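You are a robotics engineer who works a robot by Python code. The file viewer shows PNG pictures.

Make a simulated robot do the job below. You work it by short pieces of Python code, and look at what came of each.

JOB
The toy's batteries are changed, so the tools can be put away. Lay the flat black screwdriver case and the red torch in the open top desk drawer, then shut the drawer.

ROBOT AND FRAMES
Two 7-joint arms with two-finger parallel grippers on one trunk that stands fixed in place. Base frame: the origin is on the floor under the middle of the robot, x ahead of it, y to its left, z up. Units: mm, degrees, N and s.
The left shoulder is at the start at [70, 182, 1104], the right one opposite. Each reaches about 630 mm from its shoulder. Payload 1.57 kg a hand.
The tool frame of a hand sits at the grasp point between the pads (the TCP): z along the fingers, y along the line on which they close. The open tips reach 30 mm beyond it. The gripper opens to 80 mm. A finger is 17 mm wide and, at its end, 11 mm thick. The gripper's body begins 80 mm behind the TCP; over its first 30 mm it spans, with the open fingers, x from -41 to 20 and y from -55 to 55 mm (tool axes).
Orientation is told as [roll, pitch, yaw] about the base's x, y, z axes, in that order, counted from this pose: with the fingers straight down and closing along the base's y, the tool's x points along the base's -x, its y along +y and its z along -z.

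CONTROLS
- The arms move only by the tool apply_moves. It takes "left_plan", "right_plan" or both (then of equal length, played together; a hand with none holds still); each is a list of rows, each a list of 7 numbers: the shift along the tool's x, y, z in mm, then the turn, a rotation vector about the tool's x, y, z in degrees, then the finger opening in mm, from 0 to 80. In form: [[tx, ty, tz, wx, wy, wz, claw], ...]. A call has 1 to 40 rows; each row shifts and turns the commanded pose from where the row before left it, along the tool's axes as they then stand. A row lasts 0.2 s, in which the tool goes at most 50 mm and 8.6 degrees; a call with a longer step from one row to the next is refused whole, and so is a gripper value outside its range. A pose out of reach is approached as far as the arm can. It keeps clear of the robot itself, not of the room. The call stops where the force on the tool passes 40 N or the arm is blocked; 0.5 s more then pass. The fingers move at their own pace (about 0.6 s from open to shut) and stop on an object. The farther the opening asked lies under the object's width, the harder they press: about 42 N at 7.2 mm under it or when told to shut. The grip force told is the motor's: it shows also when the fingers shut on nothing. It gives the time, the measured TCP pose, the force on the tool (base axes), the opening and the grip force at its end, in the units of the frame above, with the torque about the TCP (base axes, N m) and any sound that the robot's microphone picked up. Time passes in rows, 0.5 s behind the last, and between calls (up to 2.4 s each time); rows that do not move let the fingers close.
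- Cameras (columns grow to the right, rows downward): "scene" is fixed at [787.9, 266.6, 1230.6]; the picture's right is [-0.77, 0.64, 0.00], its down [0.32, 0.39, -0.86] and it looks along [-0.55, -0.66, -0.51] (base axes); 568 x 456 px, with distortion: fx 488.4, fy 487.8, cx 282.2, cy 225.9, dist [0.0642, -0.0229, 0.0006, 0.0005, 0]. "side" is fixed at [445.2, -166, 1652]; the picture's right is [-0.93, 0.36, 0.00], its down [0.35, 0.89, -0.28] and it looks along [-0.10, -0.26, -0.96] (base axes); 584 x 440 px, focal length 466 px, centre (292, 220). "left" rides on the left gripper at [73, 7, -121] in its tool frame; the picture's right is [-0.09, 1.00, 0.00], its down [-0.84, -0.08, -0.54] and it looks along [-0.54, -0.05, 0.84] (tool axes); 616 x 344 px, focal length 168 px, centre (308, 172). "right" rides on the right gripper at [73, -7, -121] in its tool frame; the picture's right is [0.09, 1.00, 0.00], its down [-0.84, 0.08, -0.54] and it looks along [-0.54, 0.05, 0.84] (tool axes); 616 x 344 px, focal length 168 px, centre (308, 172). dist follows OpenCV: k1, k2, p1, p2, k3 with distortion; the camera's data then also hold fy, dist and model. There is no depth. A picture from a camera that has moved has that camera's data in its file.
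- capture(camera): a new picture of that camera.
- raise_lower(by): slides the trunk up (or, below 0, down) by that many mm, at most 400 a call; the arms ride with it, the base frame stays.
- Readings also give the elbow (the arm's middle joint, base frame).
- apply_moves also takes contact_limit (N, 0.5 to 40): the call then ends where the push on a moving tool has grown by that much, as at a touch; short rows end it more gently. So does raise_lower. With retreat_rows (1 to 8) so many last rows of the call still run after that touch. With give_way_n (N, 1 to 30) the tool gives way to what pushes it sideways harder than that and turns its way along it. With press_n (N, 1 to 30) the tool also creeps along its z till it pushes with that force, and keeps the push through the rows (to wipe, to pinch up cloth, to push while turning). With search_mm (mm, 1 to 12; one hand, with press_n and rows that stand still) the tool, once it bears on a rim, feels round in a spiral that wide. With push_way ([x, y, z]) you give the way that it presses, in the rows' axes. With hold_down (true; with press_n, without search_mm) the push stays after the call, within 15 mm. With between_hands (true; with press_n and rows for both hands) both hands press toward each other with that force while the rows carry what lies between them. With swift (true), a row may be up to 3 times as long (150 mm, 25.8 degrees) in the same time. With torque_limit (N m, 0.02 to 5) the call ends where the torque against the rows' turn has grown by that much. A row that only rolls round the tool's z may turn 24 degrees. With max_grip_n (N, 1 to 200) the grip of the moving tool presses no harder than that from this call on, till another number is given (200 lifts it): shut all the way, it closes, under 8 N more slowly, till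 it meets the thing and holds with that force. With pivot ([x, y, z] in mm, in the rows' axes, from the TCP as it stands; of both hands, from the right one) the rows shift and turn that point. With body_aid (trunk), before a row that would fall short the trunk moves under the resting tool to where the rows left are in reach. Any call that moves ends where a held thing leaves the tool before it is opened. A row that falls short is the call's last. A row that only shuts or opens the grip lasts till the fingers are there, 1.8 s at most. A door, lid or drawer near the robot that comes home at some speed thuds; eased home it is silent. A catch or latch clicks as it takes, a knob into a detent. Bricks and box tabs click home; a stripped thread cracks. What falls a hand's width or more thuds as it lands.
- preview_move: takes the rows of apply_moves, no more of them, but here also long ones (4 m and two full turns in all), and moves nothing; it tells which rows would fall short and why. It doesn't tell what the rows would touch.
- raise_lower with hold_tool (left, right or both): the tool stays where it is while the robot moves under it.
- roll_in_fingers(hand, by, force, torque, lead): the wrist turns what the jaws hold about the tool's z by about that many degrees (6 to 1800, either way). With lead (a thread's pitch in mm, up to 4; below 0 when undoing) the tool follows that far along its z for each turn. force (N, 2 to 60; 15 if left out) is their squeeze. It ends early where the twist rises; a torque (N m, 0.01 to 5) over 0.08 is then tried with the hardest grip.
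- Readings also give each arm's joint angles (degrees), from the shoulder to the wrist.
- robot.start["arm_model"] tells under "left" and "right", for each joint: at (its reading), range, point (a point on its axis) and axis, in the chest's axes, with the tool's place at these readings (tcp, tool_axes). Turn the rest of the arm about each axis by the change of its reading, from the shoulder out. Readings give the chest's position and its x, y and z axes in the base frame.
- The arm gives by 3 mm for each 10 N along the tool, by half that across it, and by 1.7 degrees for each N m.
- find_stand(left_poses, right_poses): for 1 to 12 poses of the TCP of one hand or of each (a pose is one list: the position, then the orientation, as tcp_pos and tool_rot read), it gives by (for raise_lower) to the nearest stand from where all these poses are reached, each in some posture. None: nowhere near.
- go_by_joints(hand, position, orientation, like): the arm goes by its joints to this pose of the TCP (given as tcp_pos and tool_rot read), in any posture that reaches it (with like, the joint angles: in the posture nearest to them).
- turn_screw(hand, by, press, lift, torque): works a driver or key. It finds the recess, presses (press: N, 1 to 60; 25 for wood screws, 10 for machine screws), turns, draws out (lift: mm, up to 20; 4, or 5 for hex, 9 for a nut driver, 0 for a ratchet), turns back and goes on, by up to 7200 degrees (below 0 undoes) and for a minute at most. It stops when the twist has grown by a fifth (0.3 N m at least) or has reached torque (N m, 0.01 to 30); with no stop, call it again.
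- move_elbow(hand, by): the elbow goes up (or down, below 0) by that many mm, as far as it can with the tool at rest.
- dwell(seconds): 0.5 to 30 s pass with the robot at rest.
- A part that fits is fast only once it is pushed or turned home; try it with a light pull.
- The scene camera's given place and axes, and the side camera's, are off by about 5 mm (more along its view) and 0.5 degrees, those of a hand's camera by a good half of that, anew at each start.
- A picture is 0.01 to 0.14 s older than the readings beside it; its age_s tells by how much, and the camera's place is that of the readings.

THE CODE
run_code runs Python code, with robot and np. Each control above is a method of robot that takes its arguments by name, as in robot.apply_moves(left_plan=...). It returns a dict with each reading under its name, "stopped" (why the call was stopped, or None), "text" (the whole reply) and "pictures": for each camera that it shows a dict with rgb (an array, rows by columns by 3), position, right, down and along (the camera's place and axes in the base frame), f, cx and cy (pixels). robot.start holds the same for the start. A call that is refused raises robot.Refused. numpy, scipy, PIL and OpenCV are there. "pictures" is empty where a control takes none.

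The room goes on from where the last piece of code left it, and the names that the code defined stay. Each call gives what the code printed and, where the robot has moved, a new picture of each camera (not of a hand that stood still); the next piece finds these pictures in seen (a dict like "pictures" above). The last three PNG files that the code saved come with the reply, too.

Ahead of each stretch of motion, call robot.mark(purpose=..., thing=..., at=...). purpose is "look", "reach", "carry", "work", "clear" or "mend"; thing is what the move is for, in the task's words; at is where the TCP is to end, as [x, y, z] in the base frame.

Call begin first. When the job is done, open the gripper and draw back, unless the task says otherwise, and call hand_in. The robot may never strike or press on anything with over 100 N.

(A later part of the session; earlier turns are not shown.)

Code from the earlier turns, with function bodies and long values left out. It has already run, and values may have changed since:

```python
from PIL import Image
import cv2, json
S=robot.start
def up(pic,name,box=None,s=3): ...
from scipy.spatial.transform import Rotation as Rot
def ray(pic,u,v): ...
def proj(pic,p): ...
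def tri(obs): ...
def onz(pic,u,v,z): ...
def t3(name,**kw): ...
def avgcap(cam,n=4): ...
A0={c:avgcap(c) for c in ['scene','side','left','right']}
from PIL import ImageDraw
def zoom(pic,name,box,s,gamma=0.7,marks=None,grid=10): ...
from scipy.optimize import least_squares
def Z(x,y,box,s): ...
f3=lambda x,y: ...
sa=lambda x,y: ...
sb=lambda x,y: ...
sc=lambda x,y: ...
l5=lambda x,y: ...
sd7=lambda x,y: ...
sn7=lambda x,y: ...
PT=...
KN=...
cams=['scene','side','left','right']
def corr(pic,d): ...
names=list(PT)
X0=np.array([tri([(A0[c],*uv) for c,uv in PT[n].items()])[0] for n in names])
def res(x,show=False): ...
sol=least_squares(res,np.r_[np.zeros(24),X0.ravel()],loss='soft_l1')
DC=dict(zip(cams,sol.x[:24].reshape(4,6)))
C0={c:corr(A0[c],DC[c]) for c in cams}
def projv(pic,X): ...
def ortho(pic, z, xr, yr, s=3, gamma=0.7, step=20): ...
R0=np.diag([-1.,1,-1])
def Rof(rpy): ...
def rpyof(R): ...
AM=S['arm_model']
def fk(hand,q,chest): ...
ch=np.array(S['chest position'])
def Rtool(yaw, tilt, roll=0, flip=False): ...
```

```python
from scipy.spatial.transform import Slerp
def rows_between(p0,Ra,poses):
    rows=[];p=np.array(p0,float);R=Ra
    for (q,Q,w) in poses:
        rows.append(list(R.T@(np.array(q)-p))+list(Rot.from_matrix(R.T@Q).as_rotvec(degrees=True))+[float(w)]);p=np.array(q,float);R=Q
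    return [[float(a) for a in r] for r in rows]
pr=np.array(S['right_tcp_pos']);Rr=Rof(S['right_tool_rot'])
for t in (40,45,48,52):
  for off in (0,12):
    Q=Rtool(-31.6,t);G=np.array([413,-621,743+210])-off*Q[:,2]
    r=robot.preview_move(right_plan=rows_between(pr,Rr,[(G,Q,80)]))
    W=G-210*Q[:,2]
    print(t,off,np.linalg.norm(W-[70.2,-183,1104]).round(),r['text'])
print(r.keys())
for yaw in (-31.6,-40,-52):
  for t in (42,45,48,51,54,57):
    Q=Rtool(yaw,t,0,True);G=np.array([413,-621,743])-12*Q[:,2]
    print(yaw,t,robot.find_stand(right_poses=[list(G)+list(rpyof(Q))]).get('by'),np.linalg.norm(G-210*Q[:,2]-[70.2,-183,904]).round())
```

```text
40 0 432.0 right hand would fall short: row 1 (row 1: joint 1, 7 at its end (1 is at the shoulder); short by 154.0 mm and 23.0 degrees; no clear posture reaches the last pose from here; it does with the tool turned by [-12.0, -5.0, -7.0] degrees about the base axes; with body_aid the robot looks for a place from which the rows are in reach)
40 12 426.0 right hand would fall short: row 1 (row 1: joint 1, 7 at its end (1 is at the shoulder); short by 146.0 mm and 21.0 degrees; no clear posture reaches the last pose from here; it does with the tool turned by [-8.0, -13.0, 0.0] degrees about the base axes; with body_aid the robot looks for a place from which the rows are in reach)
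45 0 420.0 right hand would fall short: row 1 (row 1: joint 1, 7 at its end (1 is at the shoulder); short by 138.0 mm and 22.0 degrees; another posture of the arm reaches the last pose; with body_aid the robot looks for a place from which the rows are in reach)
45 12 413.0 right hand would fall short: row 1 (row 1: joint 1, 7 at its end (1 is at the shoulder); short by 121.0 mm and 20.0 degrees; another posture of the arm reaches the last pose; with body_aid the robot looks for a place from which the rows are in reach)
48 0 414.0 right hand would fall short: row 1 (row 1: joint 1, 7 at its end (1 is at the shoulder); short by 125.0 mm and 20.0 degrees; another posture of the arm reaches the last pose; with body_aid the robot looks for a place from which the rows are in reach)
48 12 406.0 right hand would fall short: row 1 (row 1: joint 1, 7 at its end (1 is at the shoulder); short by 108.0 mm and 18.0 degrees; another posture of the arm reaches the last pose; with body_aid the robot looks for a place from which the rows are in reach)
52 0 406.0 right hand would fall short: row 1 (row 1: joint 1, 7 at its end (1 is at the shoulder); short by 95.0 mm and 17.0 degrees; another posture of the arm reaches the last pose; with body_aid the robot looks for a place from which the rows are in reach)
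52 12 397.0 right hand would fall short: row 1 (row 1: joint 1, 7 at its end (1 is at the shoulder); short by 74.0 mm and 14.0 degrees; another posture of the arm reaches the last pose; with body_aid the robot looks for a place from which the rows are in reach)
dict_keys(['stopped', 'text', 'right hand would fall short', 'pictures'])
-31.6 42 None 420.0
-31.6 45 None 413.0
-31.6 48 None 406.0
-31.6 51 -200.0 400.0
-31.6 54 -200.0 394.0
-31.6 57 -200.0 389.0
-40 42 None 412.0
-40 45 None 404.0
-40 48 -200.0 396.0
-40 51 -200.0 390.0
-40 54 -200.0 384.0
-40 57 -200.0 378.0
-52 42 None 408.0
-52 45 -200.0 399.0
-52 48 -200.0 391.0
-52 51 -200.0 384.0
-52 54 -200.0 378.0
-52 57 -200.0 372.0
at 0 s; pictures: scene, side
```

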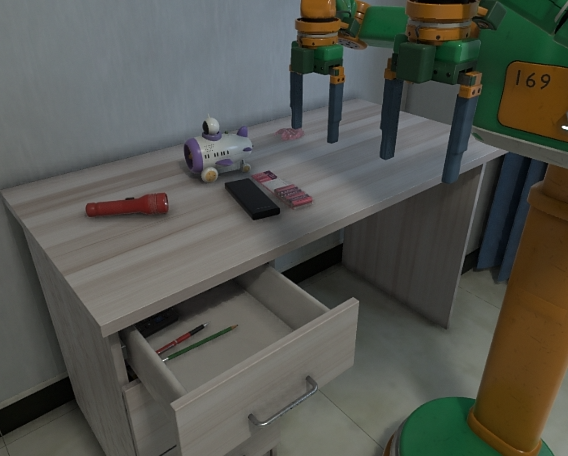

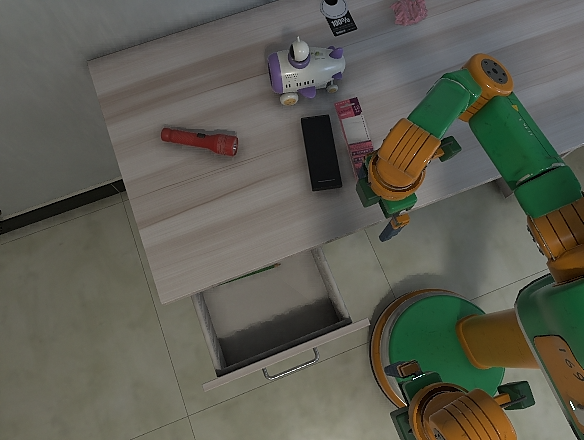

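```python
from math import comb
ST={'r':S}
def cur(h='right'):
    r=ST['r'];return np.array(r[h+'_tcp_pos'],float),Rof(r[h+'_tool_rot'])
def bez(cp,s):
    cp=np.array(cp,float);n=len(cp)-1
    return sum(comb(n,i)*(1-s)**(n-i)*s**i*cp[i] for i in range(n+1))
def ramp(s,a,b): return float(np.clip((s-a)/(b-a),0,1))
def slerp(Ra,Rb,u): return Ra@Rot.from_rotvec(u*Rot.from_matrix(Ra.T@Rb).as_rotvec()).as_matrix()
def sample(fn,vmax=35,wmax=7.5,n=None):
    ss=np.linspace(0,1,301);Q=[fn(s) for s in ss]
    c=[max(np.linalg.norm(b[0]-a[0])/vmax,np.degrees(Rot.from_matrix(a[1].T@b[1]).magnitude())/wmax,1e-6) for a,b in zip(Q,Q[1:])]
    c=np.r_[0,np.cumsum(c)]
    if n is None:n=max(3,int(np.ceil(c[-1]+2)))
    v=np.minimum(1,np.minimum(np.arange(1,n+1),np.arange(n,0,-1))/3.)
    return [fn(s) for s in np.interp(np.cumsum(v)/v.sum()*c[-1],c,ss)]
def rep(r,h='right'):
    ST['r']=r
    print('stopped:',r['stopped'],'| clock',r['clock'])
    for k in ('tcp_pos','tool_rot','ft_force','wrist_torque','width','grip_force','joint angles','elbow'):print(' ',k,r[h+'_'+k])
    print('  chest',r['chest position'],[ (k,v) for k,v in r.items() if k not in S and k!='pictures'])
def go(poses,h='right',check=True,**kw):
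    rows=rows_between(*cur(h),poses)
    if check:
        pv=robot.preview_move(**{h+'_plan':rows});print('preview:',pv['text'])
        if 'would fall short' in pv['text']: raise RuntimeError('short')
    r=robot.apply_moves(**{h+'_plan':rows},**kw);rep(r,h);return r
Gc=np.array([231.5,-537.5,753.5]);Rc=Rtool(-102.8,0,0,True)
robot.mark(purpose='reach',thing='flat black screwdriver case',at=Gc.tolist())
rep(robot.raise_lower(by=-140))
p0,Ra=cur()
pre=Gc+[0,0,42]
poses=sample(lambda s:(bez([p0,[pre[0],pre[1],p0[2]+5],pre],s),slerp(Ra,Rc,ramp(s,0,.9)),76))
print(len(poses))
r=go(poses)
```

```text
stopped: None | clock 2.3
  tcp_pos [240.6, -325.0, 828.3]
  tool_rot [0.1, 0.1, 0.1]
  ft_force [-0.5, -0.2, -0.7]
  wrist_torque [0.03, 0.0, 0.01]
  width 79.9
  grip_force 0.0
  joint angles [-32.0, 82.3, 58.8, 125.5, -79.5, 115.2, -147.8]
  elbow [72.7, -400.4, 949.3]
  chest [1.1, -1.6, 965.4] []
13
preview: right hand would fall short: row 3, 4, 5, 6, 7, 8, 9, 10, 11, 12, 13 (row 3: joint 6, 7 at its end (1 is at the shoulder); short by 22.0 mm and 5.0 degrees; another posture of the arm reaches the last pose; with body_aid the robot looks for a place from which the rows are in reach)
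Traceback (most recent call last):
  File "code8", line 36, in <module>
    r=go(poses)
  File "code8", line 27, in go
    if 'would fall short' in pv['text']: raise RuntimeError('short')
                                         ^^^^^^^^^^^^^^^^^^^^^^^^^^^
RuntimeError: short
at 2 s; pictures: scene, right, left, side
```

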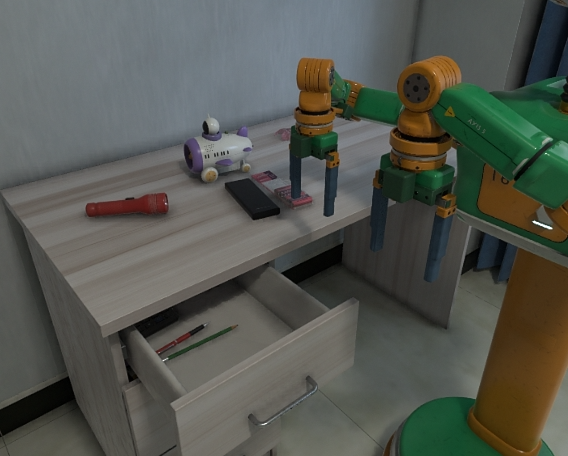

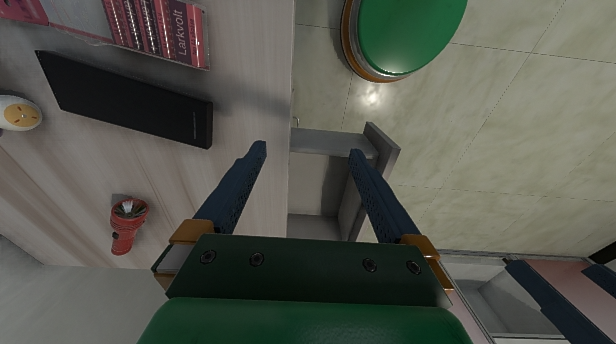

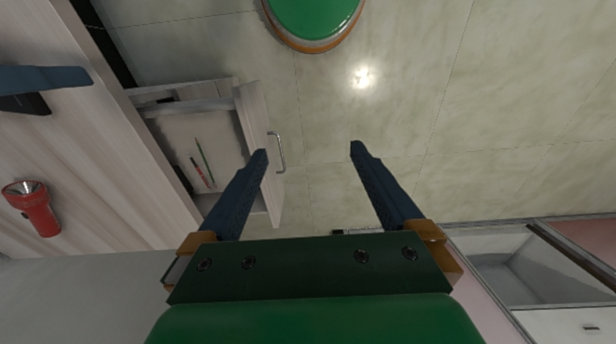

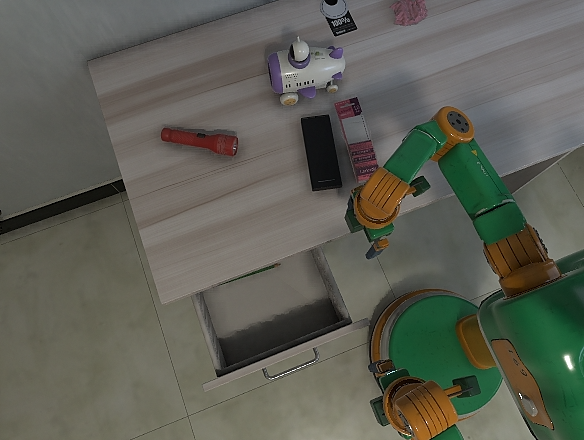

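```python
seen1=dict(seen)
def ik(h,p,R,q0,chest=None,elb=None):
    chest=np.array(ST['r']['chest position']) if chest is None else np.array(chest,float)
    lo,hi=np.array(AM[h]['range']).T
    def f(q):
        t,Q,pts=fk(h,q,chest)
        r=list(t-p)+list(3*Rot.from_matrix(Q.T@R).as_rotvec(degrees=True))+list(.003*(q-q0))
        if elb is not None:r.append(.05*(pts[3][2]-elb))
        return r
    s=least_squares(f,np.clip(q0,lo+.1,hi-.1),bounds=(lo,hi));t,Q,pts=fk(h,s.x,chest)
    return s.x,np.linalg.norm(t-p).round(1),pts[3],pts[5]
Rc=Rtool(-102.8,0)
q0=np.array([40,70,-30,50,-90,90,-120.])
for e in (900,920,940,960,980): print('pre',ik('right',pre,Rc,q0,elb=e))
for e in (900,930,960): print('grasp',ik('right',Gc,Rc,q0,elb=e))
for e in (820,860,900,940): print('place',ik('right',np.array([410,-244,588.]),Rtool(0,0,0,True),np.array([60,30,-60,60,-90,70,20.]),elb=e))
Rt=Rtool(-33,41,-8,True);print(Rt[:,2]*100)
Gt=np.array([413.3,-618.9,742])-18*Rt[:,2]
for e in (900,940,960): print('torch',ik('right',Gt,Rt,np.array([70,60,-60,30,-90,50,-10.]),elb=e))
Rp=Rtool(-5,35,-10,True);Gp=np.array([432,-322,577])-18*Rp[:,2]
for e in (820,860,900,940): print('tplace',ik('right',Gp,Rp,np.array([40,60,-30,90,-60,50,10.]),elb=e))
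p0,Ra=cur()
poses=sample(lambda s:(bez([p0,[pre[0],pre[1],p0[2]-10],pre],s),slerp(Ra,Rc,ramp(s,0,.9)),76),wmax=8.3)
print(len(poses),robot.preview_move(right_plan=rows_between(p0,Ra,poses))['text'])
rest=[(Gc,Rc,76),(Gc+[0,0,40],Rc,76),(np.array([410,-260,790.]),Rtool(0,0,0,True),76),(np.array([410,-244,588.]),Rtool(0,0,0,True),76),(np.array([410,-260,800.]),Rtool(0,0,0,True),76),(Gt-50*Rt[:,2],Rt,76),(Gt,Rt,76),(Gt-50*Rt[:,2],Rt,76),(Gp+[0,40,200],Rp,76),(Gp,Rp,76)]
print(robot.preview_move(right_plan=rows_between(p0,Ra,poses+rest))['text'])
```

```text
pre (array([ 165.7,   92.7, -147. ,   55.4, -103.1,  103.6, -114.5]), np.float64(0.4), array([  87.3, -400. ,  962.5]), array([ 230.7, -536.8, 1005.4]))
pre (array([ 165.3,   92.4, -147. ,   55.2, -102.6,  103.4, -114.6]), np.float64(0.3), array([  87.5, -400. ,  963.3]), array([ 230.9, -537. , 1005.4]))
pre (array([ 164.8,   92.2, -147. ,   55. , -102.2,  103.2, -114.6]), np.float64(0.1), array([  87.8, -400. ,  964. ]), array([ 231.2, -537.2, 1005.5]))
pre (array([ 112.8,   91. ,  -98.6,   54.7,  -98.7,  101.3, -114.3]), np.float64(0.0), array([  86.7, -400.1,  969.3]), array([ 231.4, -537.5, 1005.5]))
pre (array([  27.7,   93.5,  -20.8,   54.8,  -91.5,   97.5, -114. ]), np.float64(0.0), array([  84.8, -399.8,  979.9]), array([ 231.4, -537.5, 1005.5]))
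grasp (array([ 157. ,   95.8, -147. ,   56.8, -100. ,   95.2, -113.6]), np.float64(0.4), array([  82.1, -399.8,  948.7]), array([ 230.7, -536.9,  963.5]))
grasp (array([ 156.1,   95.3, -147. ,   56.5,  -99. ,   94.7, -113.7]), np.float64(0.1), array([  82.6, -399.9,  950.3]), array([ 231.1, -537.2,  963.5]))
grasp (array([ 102.6,   92.5, -102.1,   56.2,  -90.7,   90.1, -113.4]), np.float64(0.0), array([  82. , -400.4,  963.5]), array([ 231.4, -537.5,  963.5]))
place (array([  38.7,   26. ,  -30.4,   60.8, -142.3,   88.7,   10.5]), np.float64(0.0), array([ 209.7, -267.1,  820.4]), array([ 409.9, -243.9,  798. ]))
place (array([  53.3,   36.8,  -68.1,   60.8, -114.6,   74.7,   21.6]), np.float64(0.0), array([ 223.9, -295.6,  860. ]), array([ 409.9, -243.9,  798. ]))
place (array([  71.2,   37.7, -104.9,   60.8,  -90.7,   59.7,   25.2]), np.float64(0.0), array([ 243. , -297.8,  899.8]), array([ 409.9, -243.9,  798. ]))
place (array([  87.8,   27.7, -145.5,   60.8,  -55.6,   42. ,   18.3]), np.float64(0.0), array([ 267.2, -271.6,  939.4]), array([ 409.9, -243.9,  798. ]))
[ 49.3 -44.5 -74.7]
torch (array([  44.4,   59. ,    0.7,   38. , -141.4,   56.7,  -13.6]), np.float64(0.0), array([ 163.4, -368.6,  900.7]), array([ 300.9, -517.2,  912.3]))
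torch (array([ 68.9,  72.5, -74.6,  38. , -96.8,  40.9,  -2. ]), np.float64(0.0), array([ 151.3, -383.2,  939.9]), array([ 300.9, -517.2,  912.3]))
torch (array([  93.8,   71.4, -122. ,   37.9,  -72.2,   32.6,   -3.3]), np.float64(0.0), array([ 157.1, -382.2,  959.3]), array([ 300.9, -517.2,  912.3]))
tplace (array([  12.4,   48.9,  -33.9,   91. , -161.2,   52.5,   37.9]), np.float64(0.0), array([ 119.9, -337.8,  820. ]), array([ 304.5, -278.2,  760.9]))
tplace (array([  32.4,   58.8,  -66.4,   91. , -159.3,   46.9,   58.2]), np.float64(0.0), array([ 146.3, -357.6,  859.8]), array([ 304.5, -278.2,  760.9]))
tplace (array([  62.6,   59.5, -109.1,   90.9, -160.2,   41.1,   80.6]), np.float64(0.0), array([ 180.2, -358.7,  899.4]), array([ 304.5, -278.2,  760.9]))
tplace (array([  82.2,   51.8, -139.5,   90.9, -164. ,   36.6,  102.3]), np.float64(0.0), array([ 211.5, -344.1,  928.6]), array([ 304.6, -278.2,  761. ]))
15 every row is in reach
right hand would fall short: row 19, 20, 22, 25 (row 19: joint 1, 2 at its end (1 is at the shoulder); short by 102.0 mm and 0.0 degrees; another posture of the arm reaches the last pose; with body_aid the robot looks for a place from which the rows are in reach)
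at 2 s; pictures: scene, side
```

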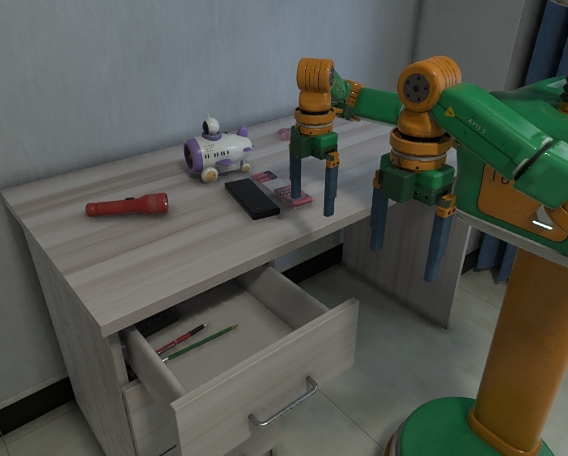

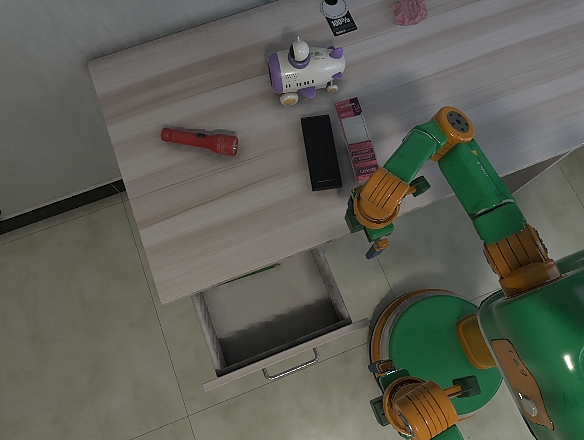

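```python
qs=np.array(ST['r']['right_joint angles']);ch=np.array(ST['r']['chest position'])
pre=Gc+[0,0,45]
qt,e,el,w=ik('right',pre,Rc,np.array([70,91.5,-58,54.7,-96,100,-114]));print(qt,e,el)
for s in np.linspace(0,1,11):
    t,Q,pts=fk('right',qs+(qt-qs)*s,ch);print(round(s,1),t,rpyof(Q),pts[3])
```

```text
[  70.8   91.   -57.    54.5  -97.8  101.3 -114.4] 0.0 [  86.9 -400.   971.9]
0.0 [ 238.  -322.6  830.2] [ 0.  -0.1 -0. ] [  73.2 -400.3  950.4]
0.1 [ 253.8 -332.6  829.2] [ 2.3 -0.1 -8.8] [  79.4 -400.1  950.7]
0.2 [ 267.7 -345.9  827.6] [  3.8   0.3 -17.9] [  84.7 -399.9  952.1]
0.3 [ 278.9 -362.6  825.5] [  4.6   1.  -27.3] [  89.  -399.7  954.6]
0.4 [ 286.8 -382.6  823. ] [  4.8   1.6 -37.2] [  92.2 -399.5  957.6]
0.5 [ 290.7 -405.5  820.3] [  4.5   2.  -47.3] [  94.  -399.3  961. ]
0.6 [ 289.8 -431.   817.3] [  3.8   2.1 -57.9] [  94.7 -399.3  964.4]
0.7 [ 283.8 -458.   813.8] [  2.9   1.9 -68.8] [  94.1 -399.4  967.4]
0.8 [ 272.  -485.7  809.7] [  2.    1.5 -80. ] [  92.5 -399.5  969.8]
0.9 [ 254.5 -512.6  804.8] [  1.    0.8 -91.3] [  90.  -399.7  971.4]
1.0 [ 231.5 -537.5  798.5] [   0.    -0.  -102.8] [  86.9 -400.   971.9]
at 2 s; pictures: none, as the robot has not moved
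```

```python
robot.mark(purpose='reach',thing='flat black screwdriver case',at=Gc.tolist())
rep(robot.go_by_joints(hand='right',position=pre.tolist(),orientation=rpyof(Rc).tolist(),like=qt.tolist()))
pic=corr(avgcap('right'),DC['right'])
ortho(pic,736,(120,340),(-660,-420),s=5,step=10).save('a.png')
zoom(pic,'b.png',(100,0,520,300),4)
p0,Ra=cur()
print(robot.preview_move(right_plan=rows_between(p0,Ra,rest))['text'])
```

```text
stopped: None | clock 5.3
  tcp_pos [233.2, -539.1, 797.5]
  tool_rot [-0.2, 0.0, -102.5]
  ft_force [-0.2, -0.1, -0.6]
  wrist_torque [0.0, -0.02, 0.0]
  width 79.9
  grip_force 0.1
  joint angles [37.3, 92.9, -26.4, 55.3, -94.4, 100.3, -114.0]
  elbow [87.1, -402.2, 975.8]
  chest [2.3, -1.7, 962.5] []
every row is in reach
at 5 s; pictures: scene, right, side, a.png, b.png
```

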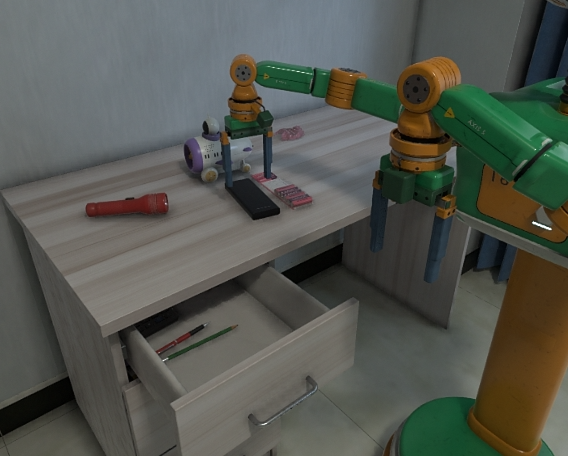

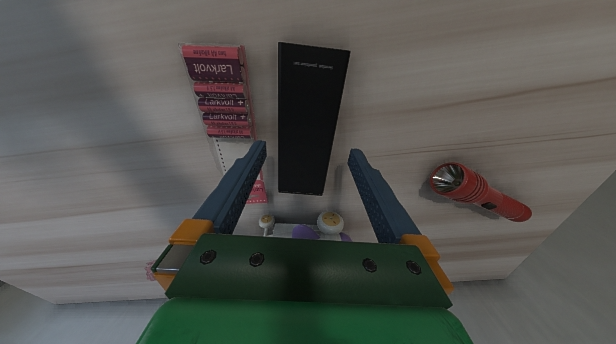

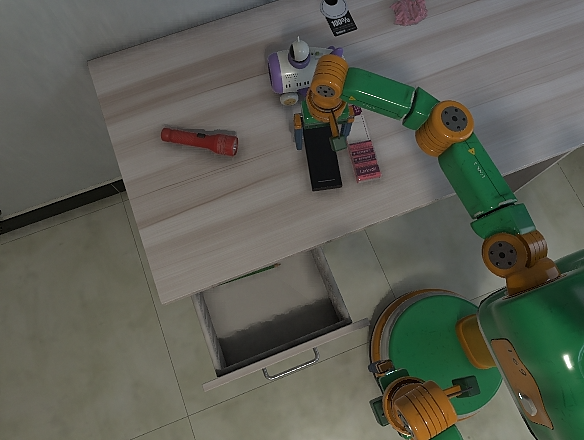

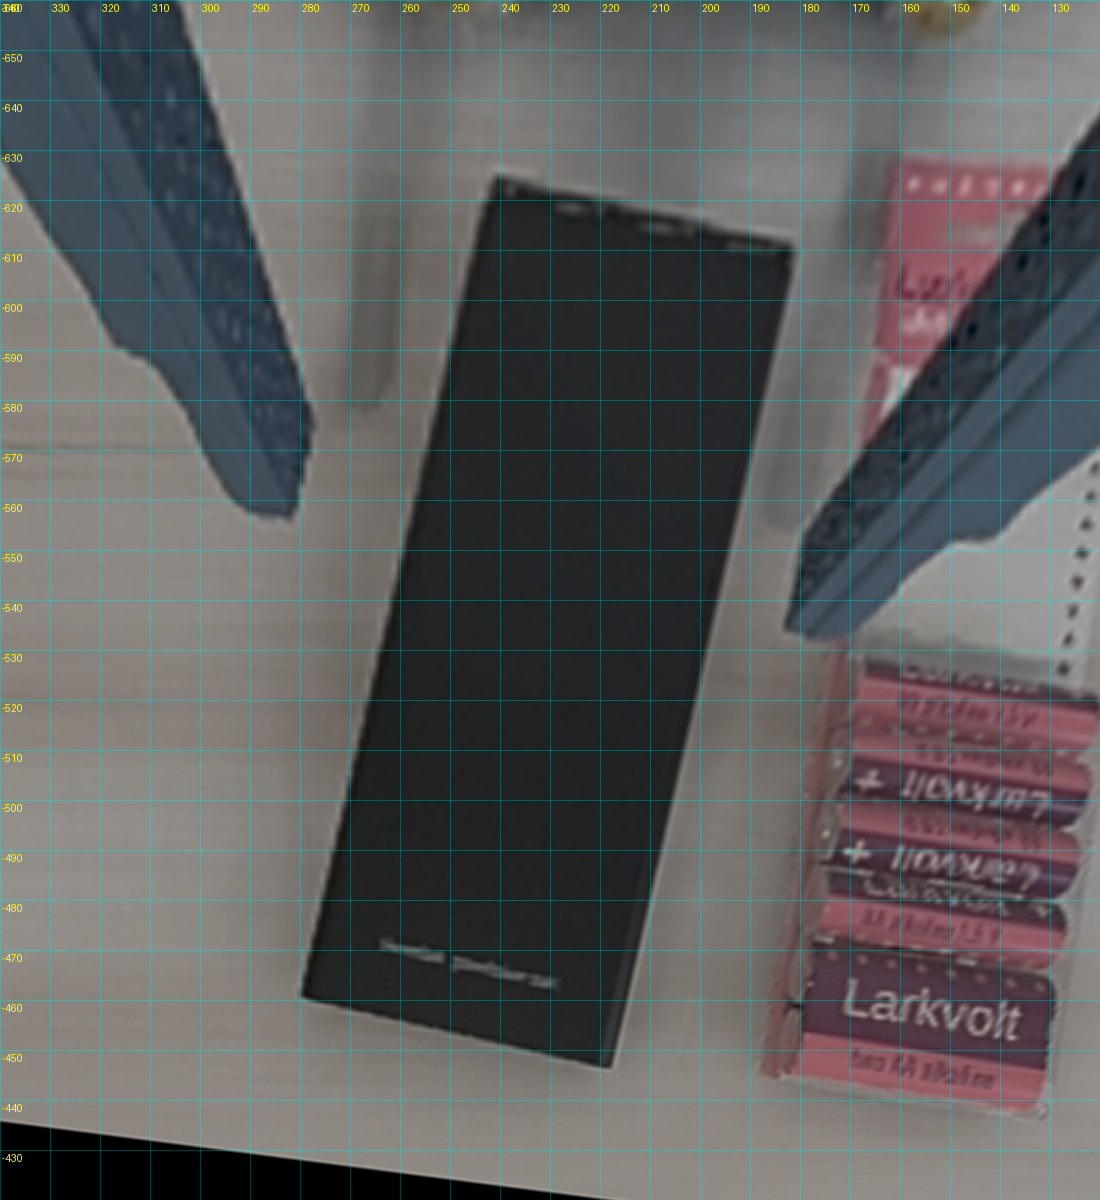

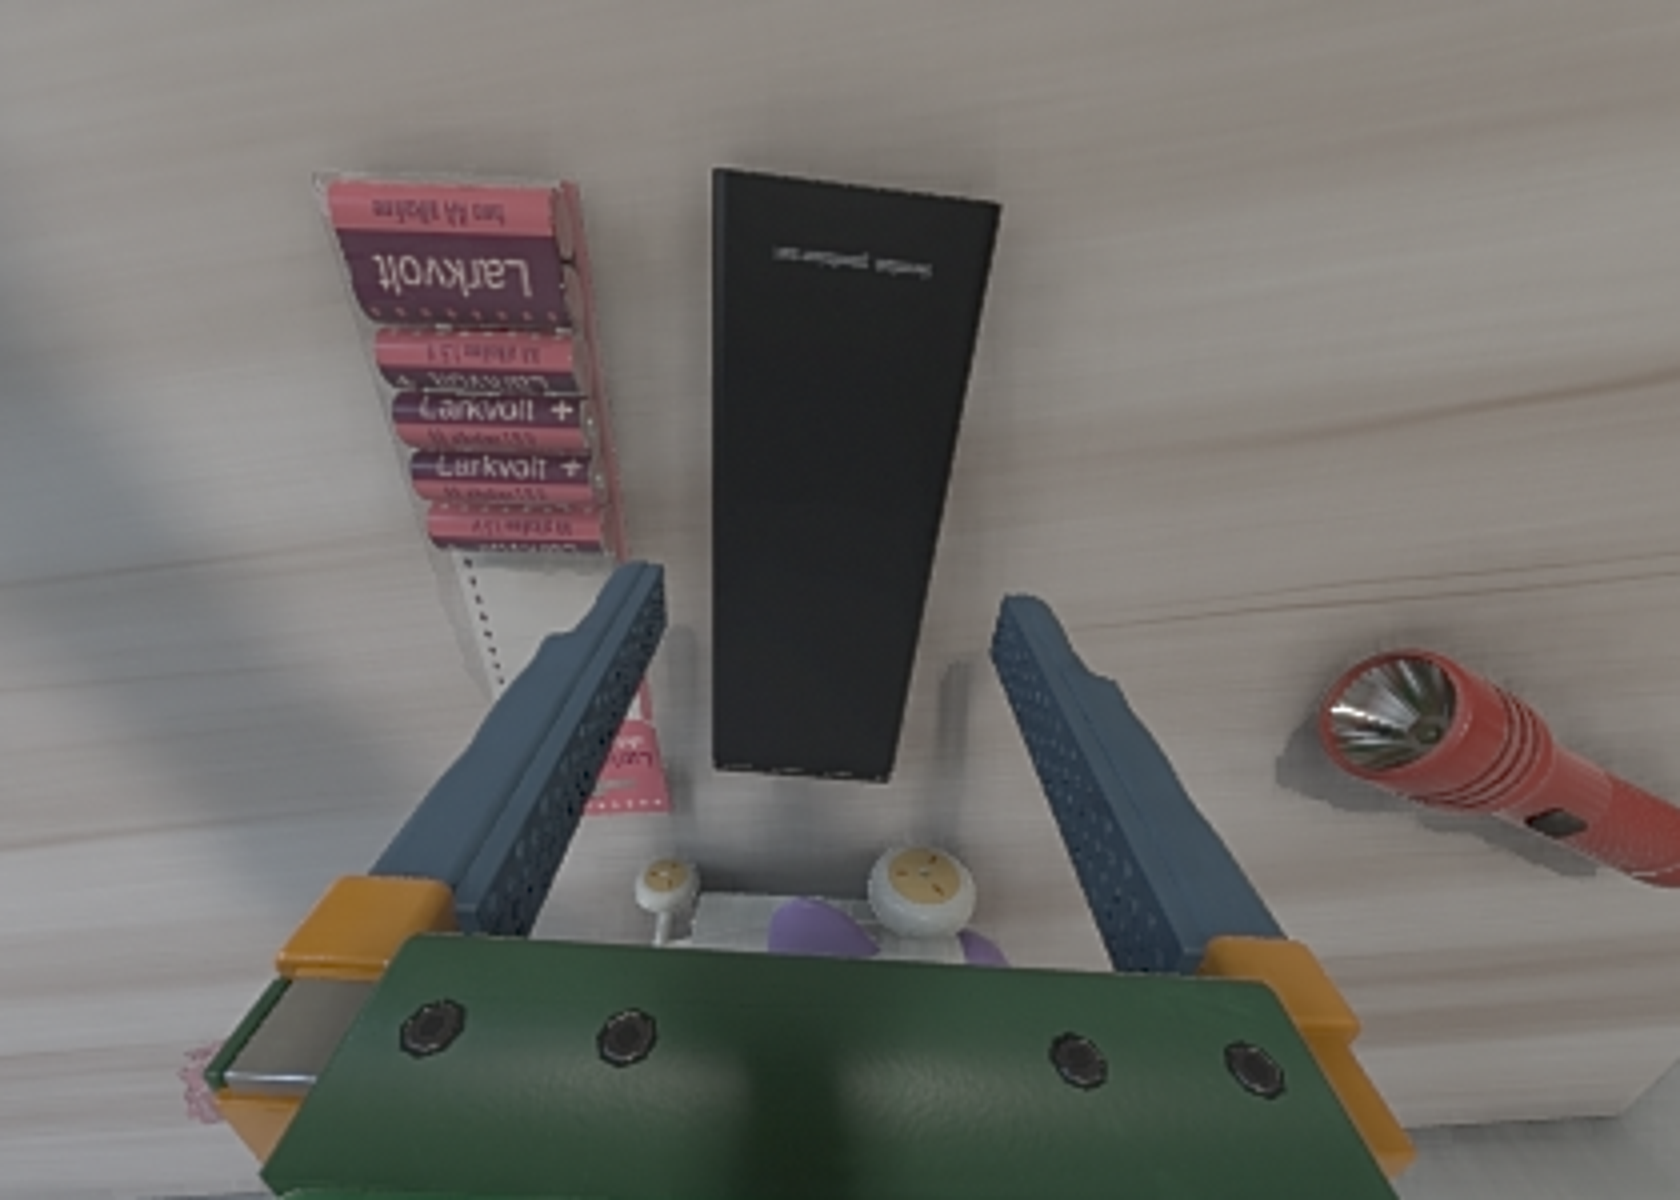

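```python
picC=pic
Gc=np.array([230.8,-535.8,753.3])
robot.mark(purpose='reach',thing='flat black screwdriver case',at=Gc.tolist())
p0,Ra=cur()
r=go(sample(lambda s:(bez([p0,Gc+[0,0,20],Gc],s),slerp(Ra,Rc,s),76),vmax=16))
if r['stopped'] is None and abs(r['right_ft_force'][2])<4 and np.linalg.norm(cur()[0]-Gc)<3:
    rep(robot.apply_moves(right_plan=[[0,0,0,0,0,0,0]],max_grip_n=35))
```

```text
preview: every row is in reach
stopped: None | clock 7.3
  tcp_pos [229.2, -534.2, 753.7]
  tool_rot [0.1, -0.1, -103.0]
  ft_force [0.1, 0.1, 0.2]
  wrist_torque [-0.02, -0.01, 0.02]
  width 76.3
  grip_force 0.1
  joint angles [33.4, 98.8, -45.8, 62.2, -77.9, 82.5, -111.0]
  elbow [74.2, -401.6, 985.8]
  chest [2.2, -1.6, 962.4] [("right joints allow a turn about the tool's z of", [280.0, -60.0])]
stopped: None | clock 8.0
  tcp_pos [229.2, -534.0, 753.4]
  tool_rot [-0.1, 0.0, -103.2]
  ft_force [0.4, -1.0, -0.3]
  wrist_torque [-0.06, -0.01, -0.01]
  width 64.4
  grip_force 31.8
  joint angles [33.3, 98.7, -45.6, 62.1, -78.1, 82.8, -111.0]
  elbow [73.7, -399.7, 984.0]
  chest [2.3, -1.9, 962.3] [('left_mean force', [-0.18, 0.18, -0.11]), ('right_mean force', [0.26, 0.05, 0.02]), ("right joints allow a turn about the tool's z of", [280.0, -60.0])]
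at 8 s; pictures: scene, right, side
```

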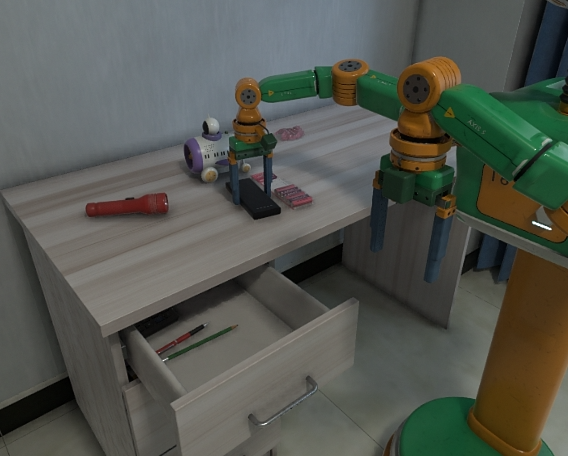

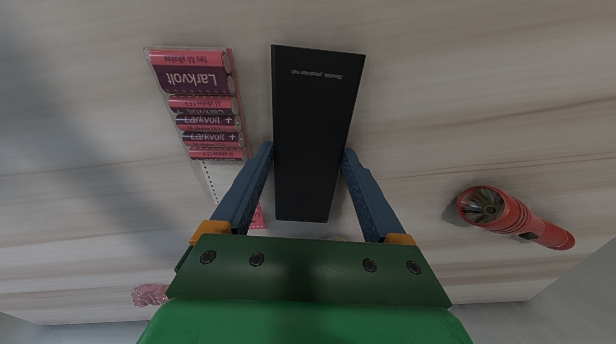

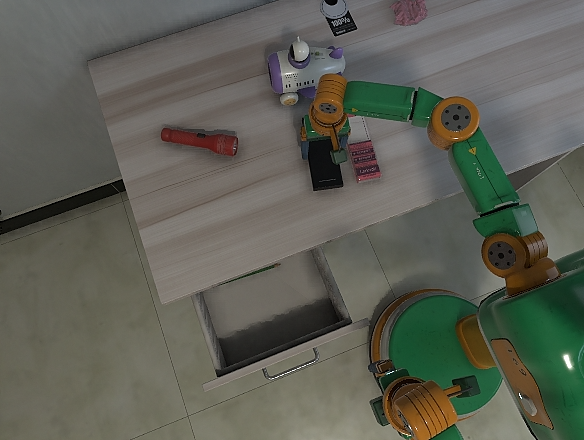

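```python
picG=corr(avgcap('right',3),DC['right']);poseG=cur()
def poly(pts,rad):
    # polyline with rounded corners -> function of arc length share
    pts=[np.array(p,float) for p in pts];out=[pts[0]]
    for a,b,c,r_ in zip(pts,pts[1:],pts[2:],rad):
        r1,r2=r_ if isinstance(r_,tuple) else (r_,r_)
        u=(a-b)/np.linalg.norm(a-b);v=(c-b)/np.linalg.norm(c-b)
        out+=[bez([b+u*r1,b,b+v*r2],s) for s in np.linspace(0,1,25)]
    out=np.array(out+[pts[-1]]);L=np.r_[0,np.cumsum(np.linalg.norm(np.diff(out,axis=0),axis=1))];L/=L[-1]
    return lambda s:np.array([np.interp(s,L,out[:,k]) for k in range(3)])
Rd=Rtool(0,0,0,True)
p0,Ra=cur()
f=poly([p0,[p0[0]+3,p0[1]+3,805],[415,-257,805],[415,-251,602]],[(45,45),(75,75)])
poses=sample(lambda s:(f(s),slerp(Ra,Rd,ramp(s,.07,.6)),0),vmax=38,wmax=8)
for p,R,w in poses:print(p,rpyof(R)[2].round())
robot.mark(purpose='carry',thing='flat black screwdriver case',at=[415,-250,587])
r=go(poses)
pic=corr(avgcap('right',3),DC['right'])
ortho(pic,585,(280,620),(-420,-150),s=4,step=20).save('a.png')
```

```text
[ 230.  -533.1  765.5] -103.0
[ 234.9 -526.4  788. ] -103.0
[ 248.4 -506.7  803.3] -111.0
[ 264.2 -483.   805. ] -118.0
[ 280.1 -459.2  805. ] -126.0
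[ 296.  -435.4  805. ] -134.0
[ 311.9 -411.5  805. ] -141.0
[ 327.8 -387.7  805. ] -149.0
[ 343.7 -363.9  805. ] -157.0
[ 359.6 -340.   805. ] -164.0
[ 375.5 -316.2  804.9] -172.0
[ 391.1 -292.7  800.6] -180.0
[ 407.2 -268.   780.9] 180.0
[ 414.4 -256.3  747.6] 180.0
[ 415.  -254.2  711.2] 180.0
[ 415.  -253.2  674.8] 180.0
[ 415.  -252.1  638.4] 180.0
[ 415.  -251.4  614.1] 180.0
[ 415. -251.  602.] 180.0
preview: every row is in reach
stopped: None | clock 12.4
  tcp_pos [418.0, -250.8, 604.4]
  tool_rot [0.1, 0.2, -179.9]
  ft_force [0.2, -0.1, -2.3]
  wrist_torque [0.01, -0.03, 0.0]
  width 64.3
  grip_force 32.4
  joint angles [57.9, 40.0, -72.0, 64.5, -110.8, 76.3, 23.1]
  elbow [228.4, -305.6, 869.7]
  chest [3.0, -1.4, 962.0] [("right joints allow a turn about the tool's z of", [150.0, -190.0])]
at 12 s; pictures: scene, right, side, a.png
```

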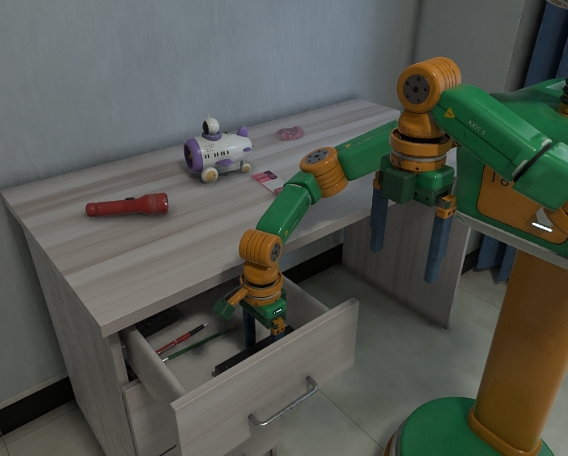

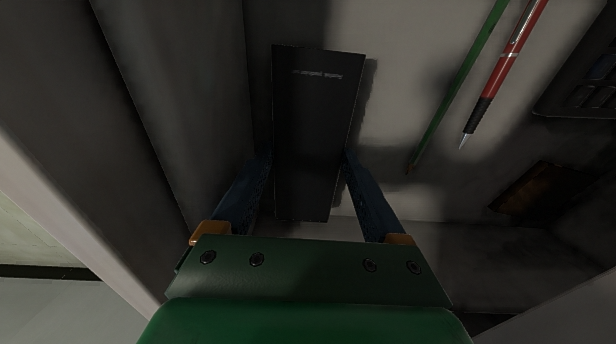

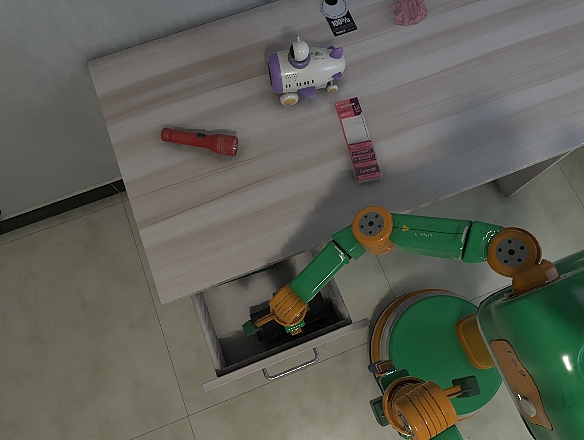

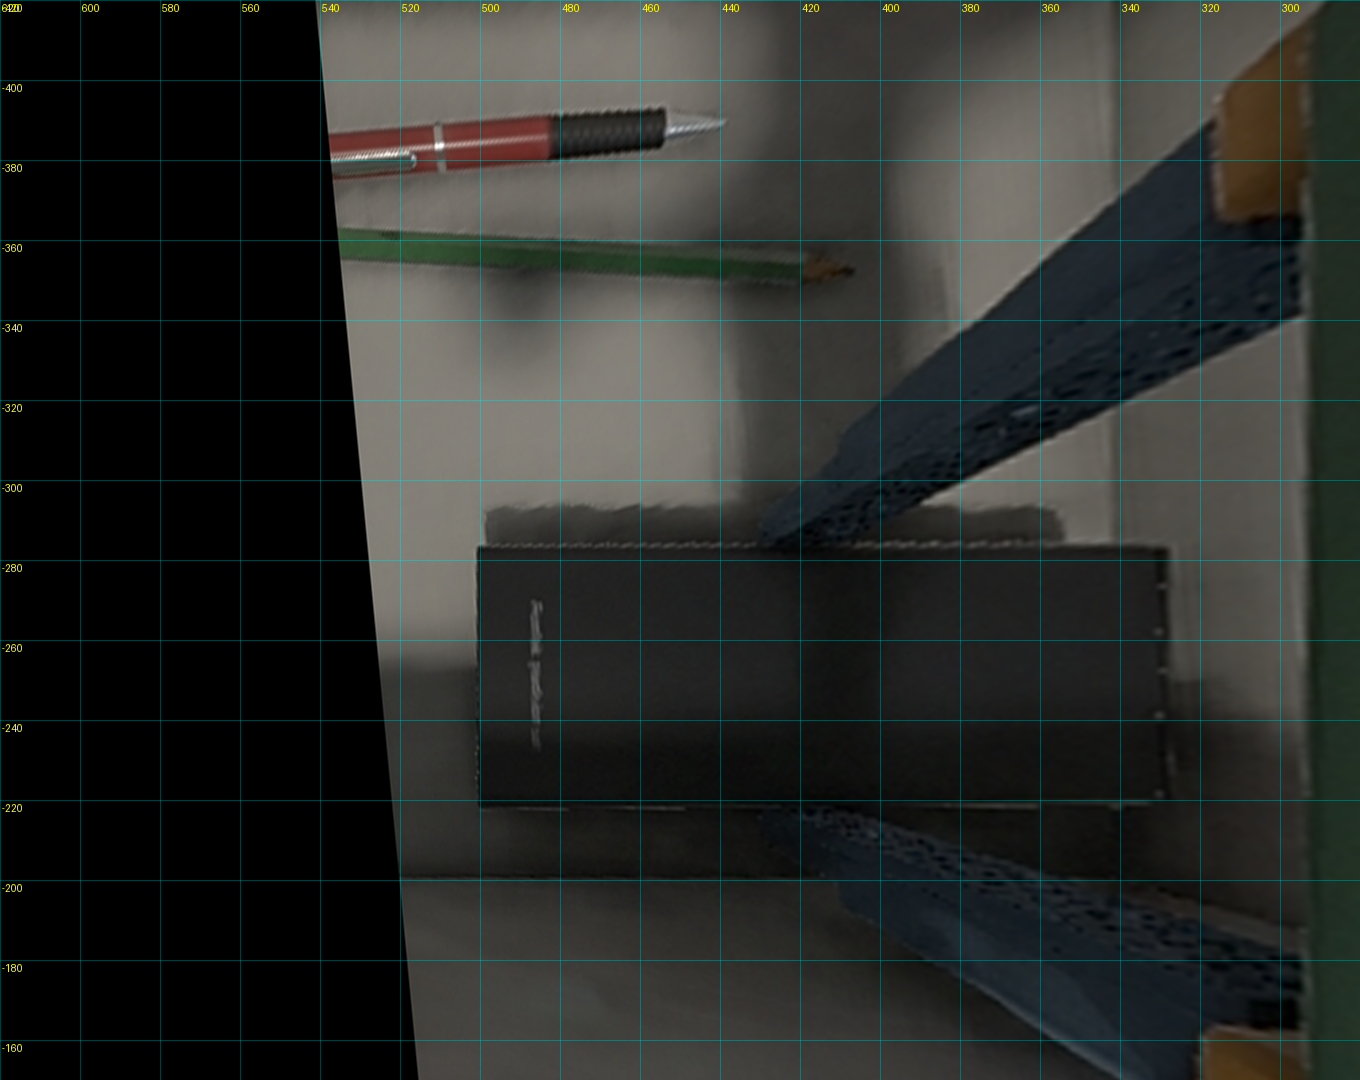

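```python
picD=pic
robot.mark(purpose='carry',thing='flat black screwdriver case',at=[418,-249,587])
p0,Ra=cur()
tg=np.array([418,-249,582.])
poses=[(np.array([418,-250,600.]),Ra,0)]+[(np.array([418,-249,z]),Ra,0) for z in (595.5,592,589.5,587.5,585.5,583.5,581.5)]
r=go(poses,contact_limit=3)
print(r['text'])
ortho(picD,559,(280,560),(-440,-170),s=4,step=20).save('a.png')
```

```text
preview: every row is in reach
stopped: stopped in row 6 (right hand): the force on the tool changed by as much as was asked; the commanded pose now lies on the row's line, as far along as the tool got | clock 14.2
  tcp_pos [415.8, -248.8, 588.5]
  tool_rot [0.1, 0.2, -179.9]
  ft_force [-0.7, 0.4, -1.5]
  wrist_torque [-0.01, 0.02, 0.02]
  width 64.3
  grip_force 32.2
  joint angles [56.3, 38.0, -72.6, 61.3, -111.5, 73.6, 22.2]
  elbow [227.5, -301.1, 861.1]
  chest [3.1, -1.4, 962.0] [("right joints allow a turn about the tool's z of", [160.0, -190.0]), ('stopped in row 6 (right hand)', "the force on the tool changed by as much as was asked; the commanded pose now lies on the row's line, as far along as the tool got")]
clock: 14.2
left_tcp_pos: [325.4, -53.0, 881.2]
left_tool_rot: [0.2, 0.1, -0.2]
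left_ft_force: [0.1, 0.6, -0.9]
left_wrist_torque: [0.0, 0.01, 0.0]
left_width: 80.1
left_grip_force: 0.0
left_joint angles: [99.6, -9.4, -65.2, 71.2, 91.8, -114.9, 82.9]
left_elbow: [277.4, 125.5, 1007.5]
right_tcp_pos: [415.8, -248.8, 588.5]
right_tool_rot: [0.1, 0.2, -179.9]
right_ft_force: [-0.7, 0.4, -1.5]
right_wrist_torque: [-0.01, 0.02, 0.02]
right_width: 64.3
right_grip_force: 32.2
right_joint angles: [56.3, 38.0, -72.6, 61.3, -111.5, 73.6, 22.2]
right_elbow: [227.5, -301.1, 861.1]
right joints allow a turn about the tool's z of: [160.0, -190.0]
trunk travel left (down, up): [-599.0, 341.0]
chest position: [3.1, -1.4, 962.0]
chest axes: [[1.0, 0.0, -0.0033], [0.0, 1.0, 0.0018], [0.0033, -0.0018, 1.0]]
stopped in row 6 (right hand): the force on the tool changed by as much as was asked; the commanded pose now lies on the row's line, as far along as the tool got
at 14 s; pictures: scene, right, side, a.png
```

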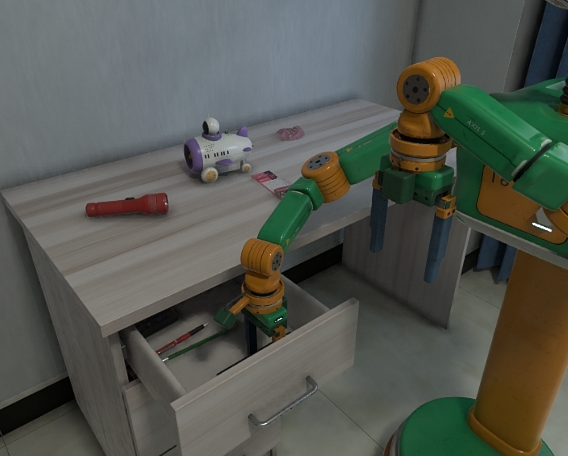

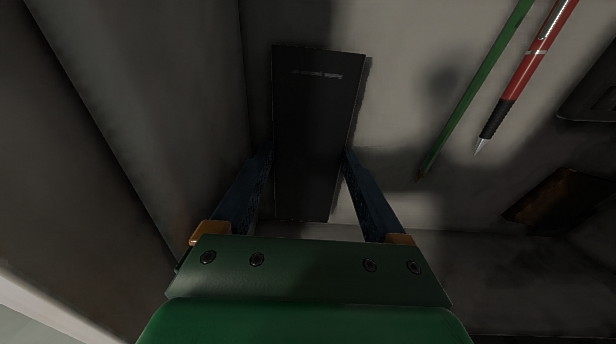

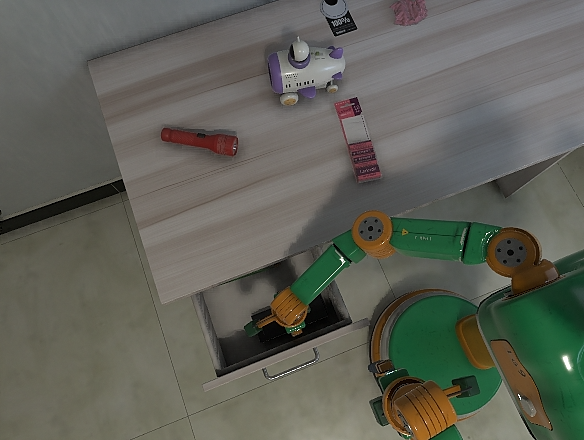

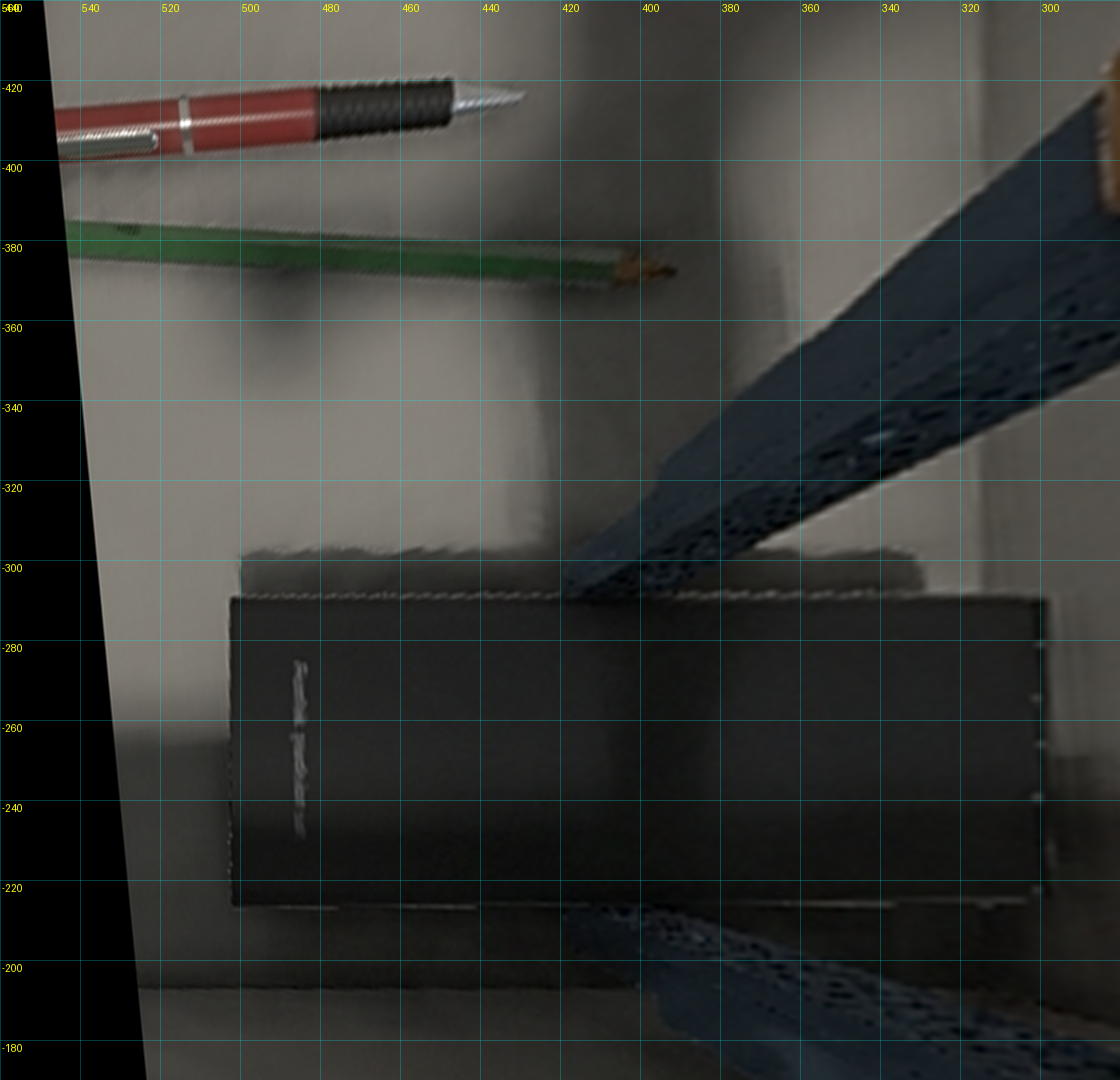

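```python
def torch_rings(H,T,prof):
    a=(T-H)/np.linalg.norm(T-H);n=np.cross([0,0,1],a);n/=np.linalg.norm(n);u=np.cross(a,n)
    th=np.linspace(0,2*np.pi,49)
    return [H+a*s+r*(np.outer(np.cos(th),n)+np.outer(np.sin(th),u)) for s,r in prof]
def overlay(pic,lines,s=8,pad=12,gamma=.7,box=None):
    uv=[np.stack(projv(pic,l),-1) for l in lines];al=np.vstack(uv)
    if box is None: box=(int(al[:,0].min())-pad,int(al[:,1].min())-pad,int(al[:,0].max())+pad,int(al[:,1].max())+pad)
    f=pic.get('rgbf',pic['rgb'].astype(float));f=(255*(f/255)**gamma).clip(0,255).astype(np.uint8)
    im=Image.fromarray(f).crop(box);im=im.resize((im.width*s,im.height*s),Image.BICUBIC);d=ImageDraw.Draw(im)
    for l in uv:d.line([tuple(q) for q in (l-box[:2])*s],fill=(0,255,255))
    return im
def sheet(ims,name,cols=2):
    w=max(i.width for i in ims);h=max(i.height for i in ims);o=Image.new('RGB',(w*cols,h*((len(ims)+cols-1)//cols)))
    for k,i in enumerate(ims):o.paste(i,(w*(k%cols),h*(k//cols)))
    o.save(name)
H=np.array([399.8,-610.3,743.]);T=np.array([537,-698,735.5]);prof=[(0,21.5),(20,21.5),(38,21.5),(55,14.5),(160,14.5)]
sheet([overlay(p,torch_rings(H,T,prof),s=6) for p in (picC,picG,C0['side'],C0['scene'])],'a.png')
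# hand model
def boxpts(x,y,z,st=4):
    g=[np.linspace(a,b,max(2,int(abs(b-a)/st)+1)) for a,b in (x,y,z)]
    return np.stack(np.meshgrid(*g),-1).reshape(-1,3)
def cyl(r,z0,z1):
    th=np.linspace(0,2*np.pi,48,endpoint=False)
    return np.array([[r*np.cos(t),r*np.sin(t),z] for t in th for z in np.linspace(z0,z1,max(2,int(abs(z1-z0)/3)))])
def hand(w):
    d={}
    for sg in (1,-1):
        d[f'tip{sg}']=boxpts((-8.5,8.5),(sg*w/2,sg*(w/2+11)),(0,30),3)
        d[f'fin{sg}']=boxpts((-10,10),(sg*w/2,sg*(w/2+15)),(-90,5))
    d['body']=boxpts((-20,20),(-43,43),(-112,-80));d['motor']=boxpts((-41,-20),(-18,18),(-113,-80),3)
    d['wrist']=np.vstack([cyl(33,-135,-112),cyl(38,-152,-133),cyl(34,-240,-150)])
    d['cam']=boxpts((55,100),(-25,12),(-155,-113))
    return d
p,R=cur();hd=hand(64)
th=np.linspace(0,2*np.pi,49)
ls=[np.c_[r*np.cos(th),r*np.sin(th),np.full(49,z)] for r,z in ((33,-115),(38,-135),(38,-150),(34,-180))]+[np.array([[x0,y0,z],[x1,y0,z],[x1,y1,z],[x0,y1,z],[x0,y0,z]]) for x0,x1,y0,y1,zs in ((-20,20,-43,43,(-80,-112)),(-41,-20,-18,18,(-80,-113)),(55,100,-12,25,(-113,-155))) for z in zs]
pl=np.array(S['left_tcp_pos']);Rl=Rof(S['left_tool_rot'])
overlay(C0['scene'],[l@Rl.T+pl for l in ls],s=8).save('b.png')
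```

```text
at 14 s; pictures: a.png, b.png
```

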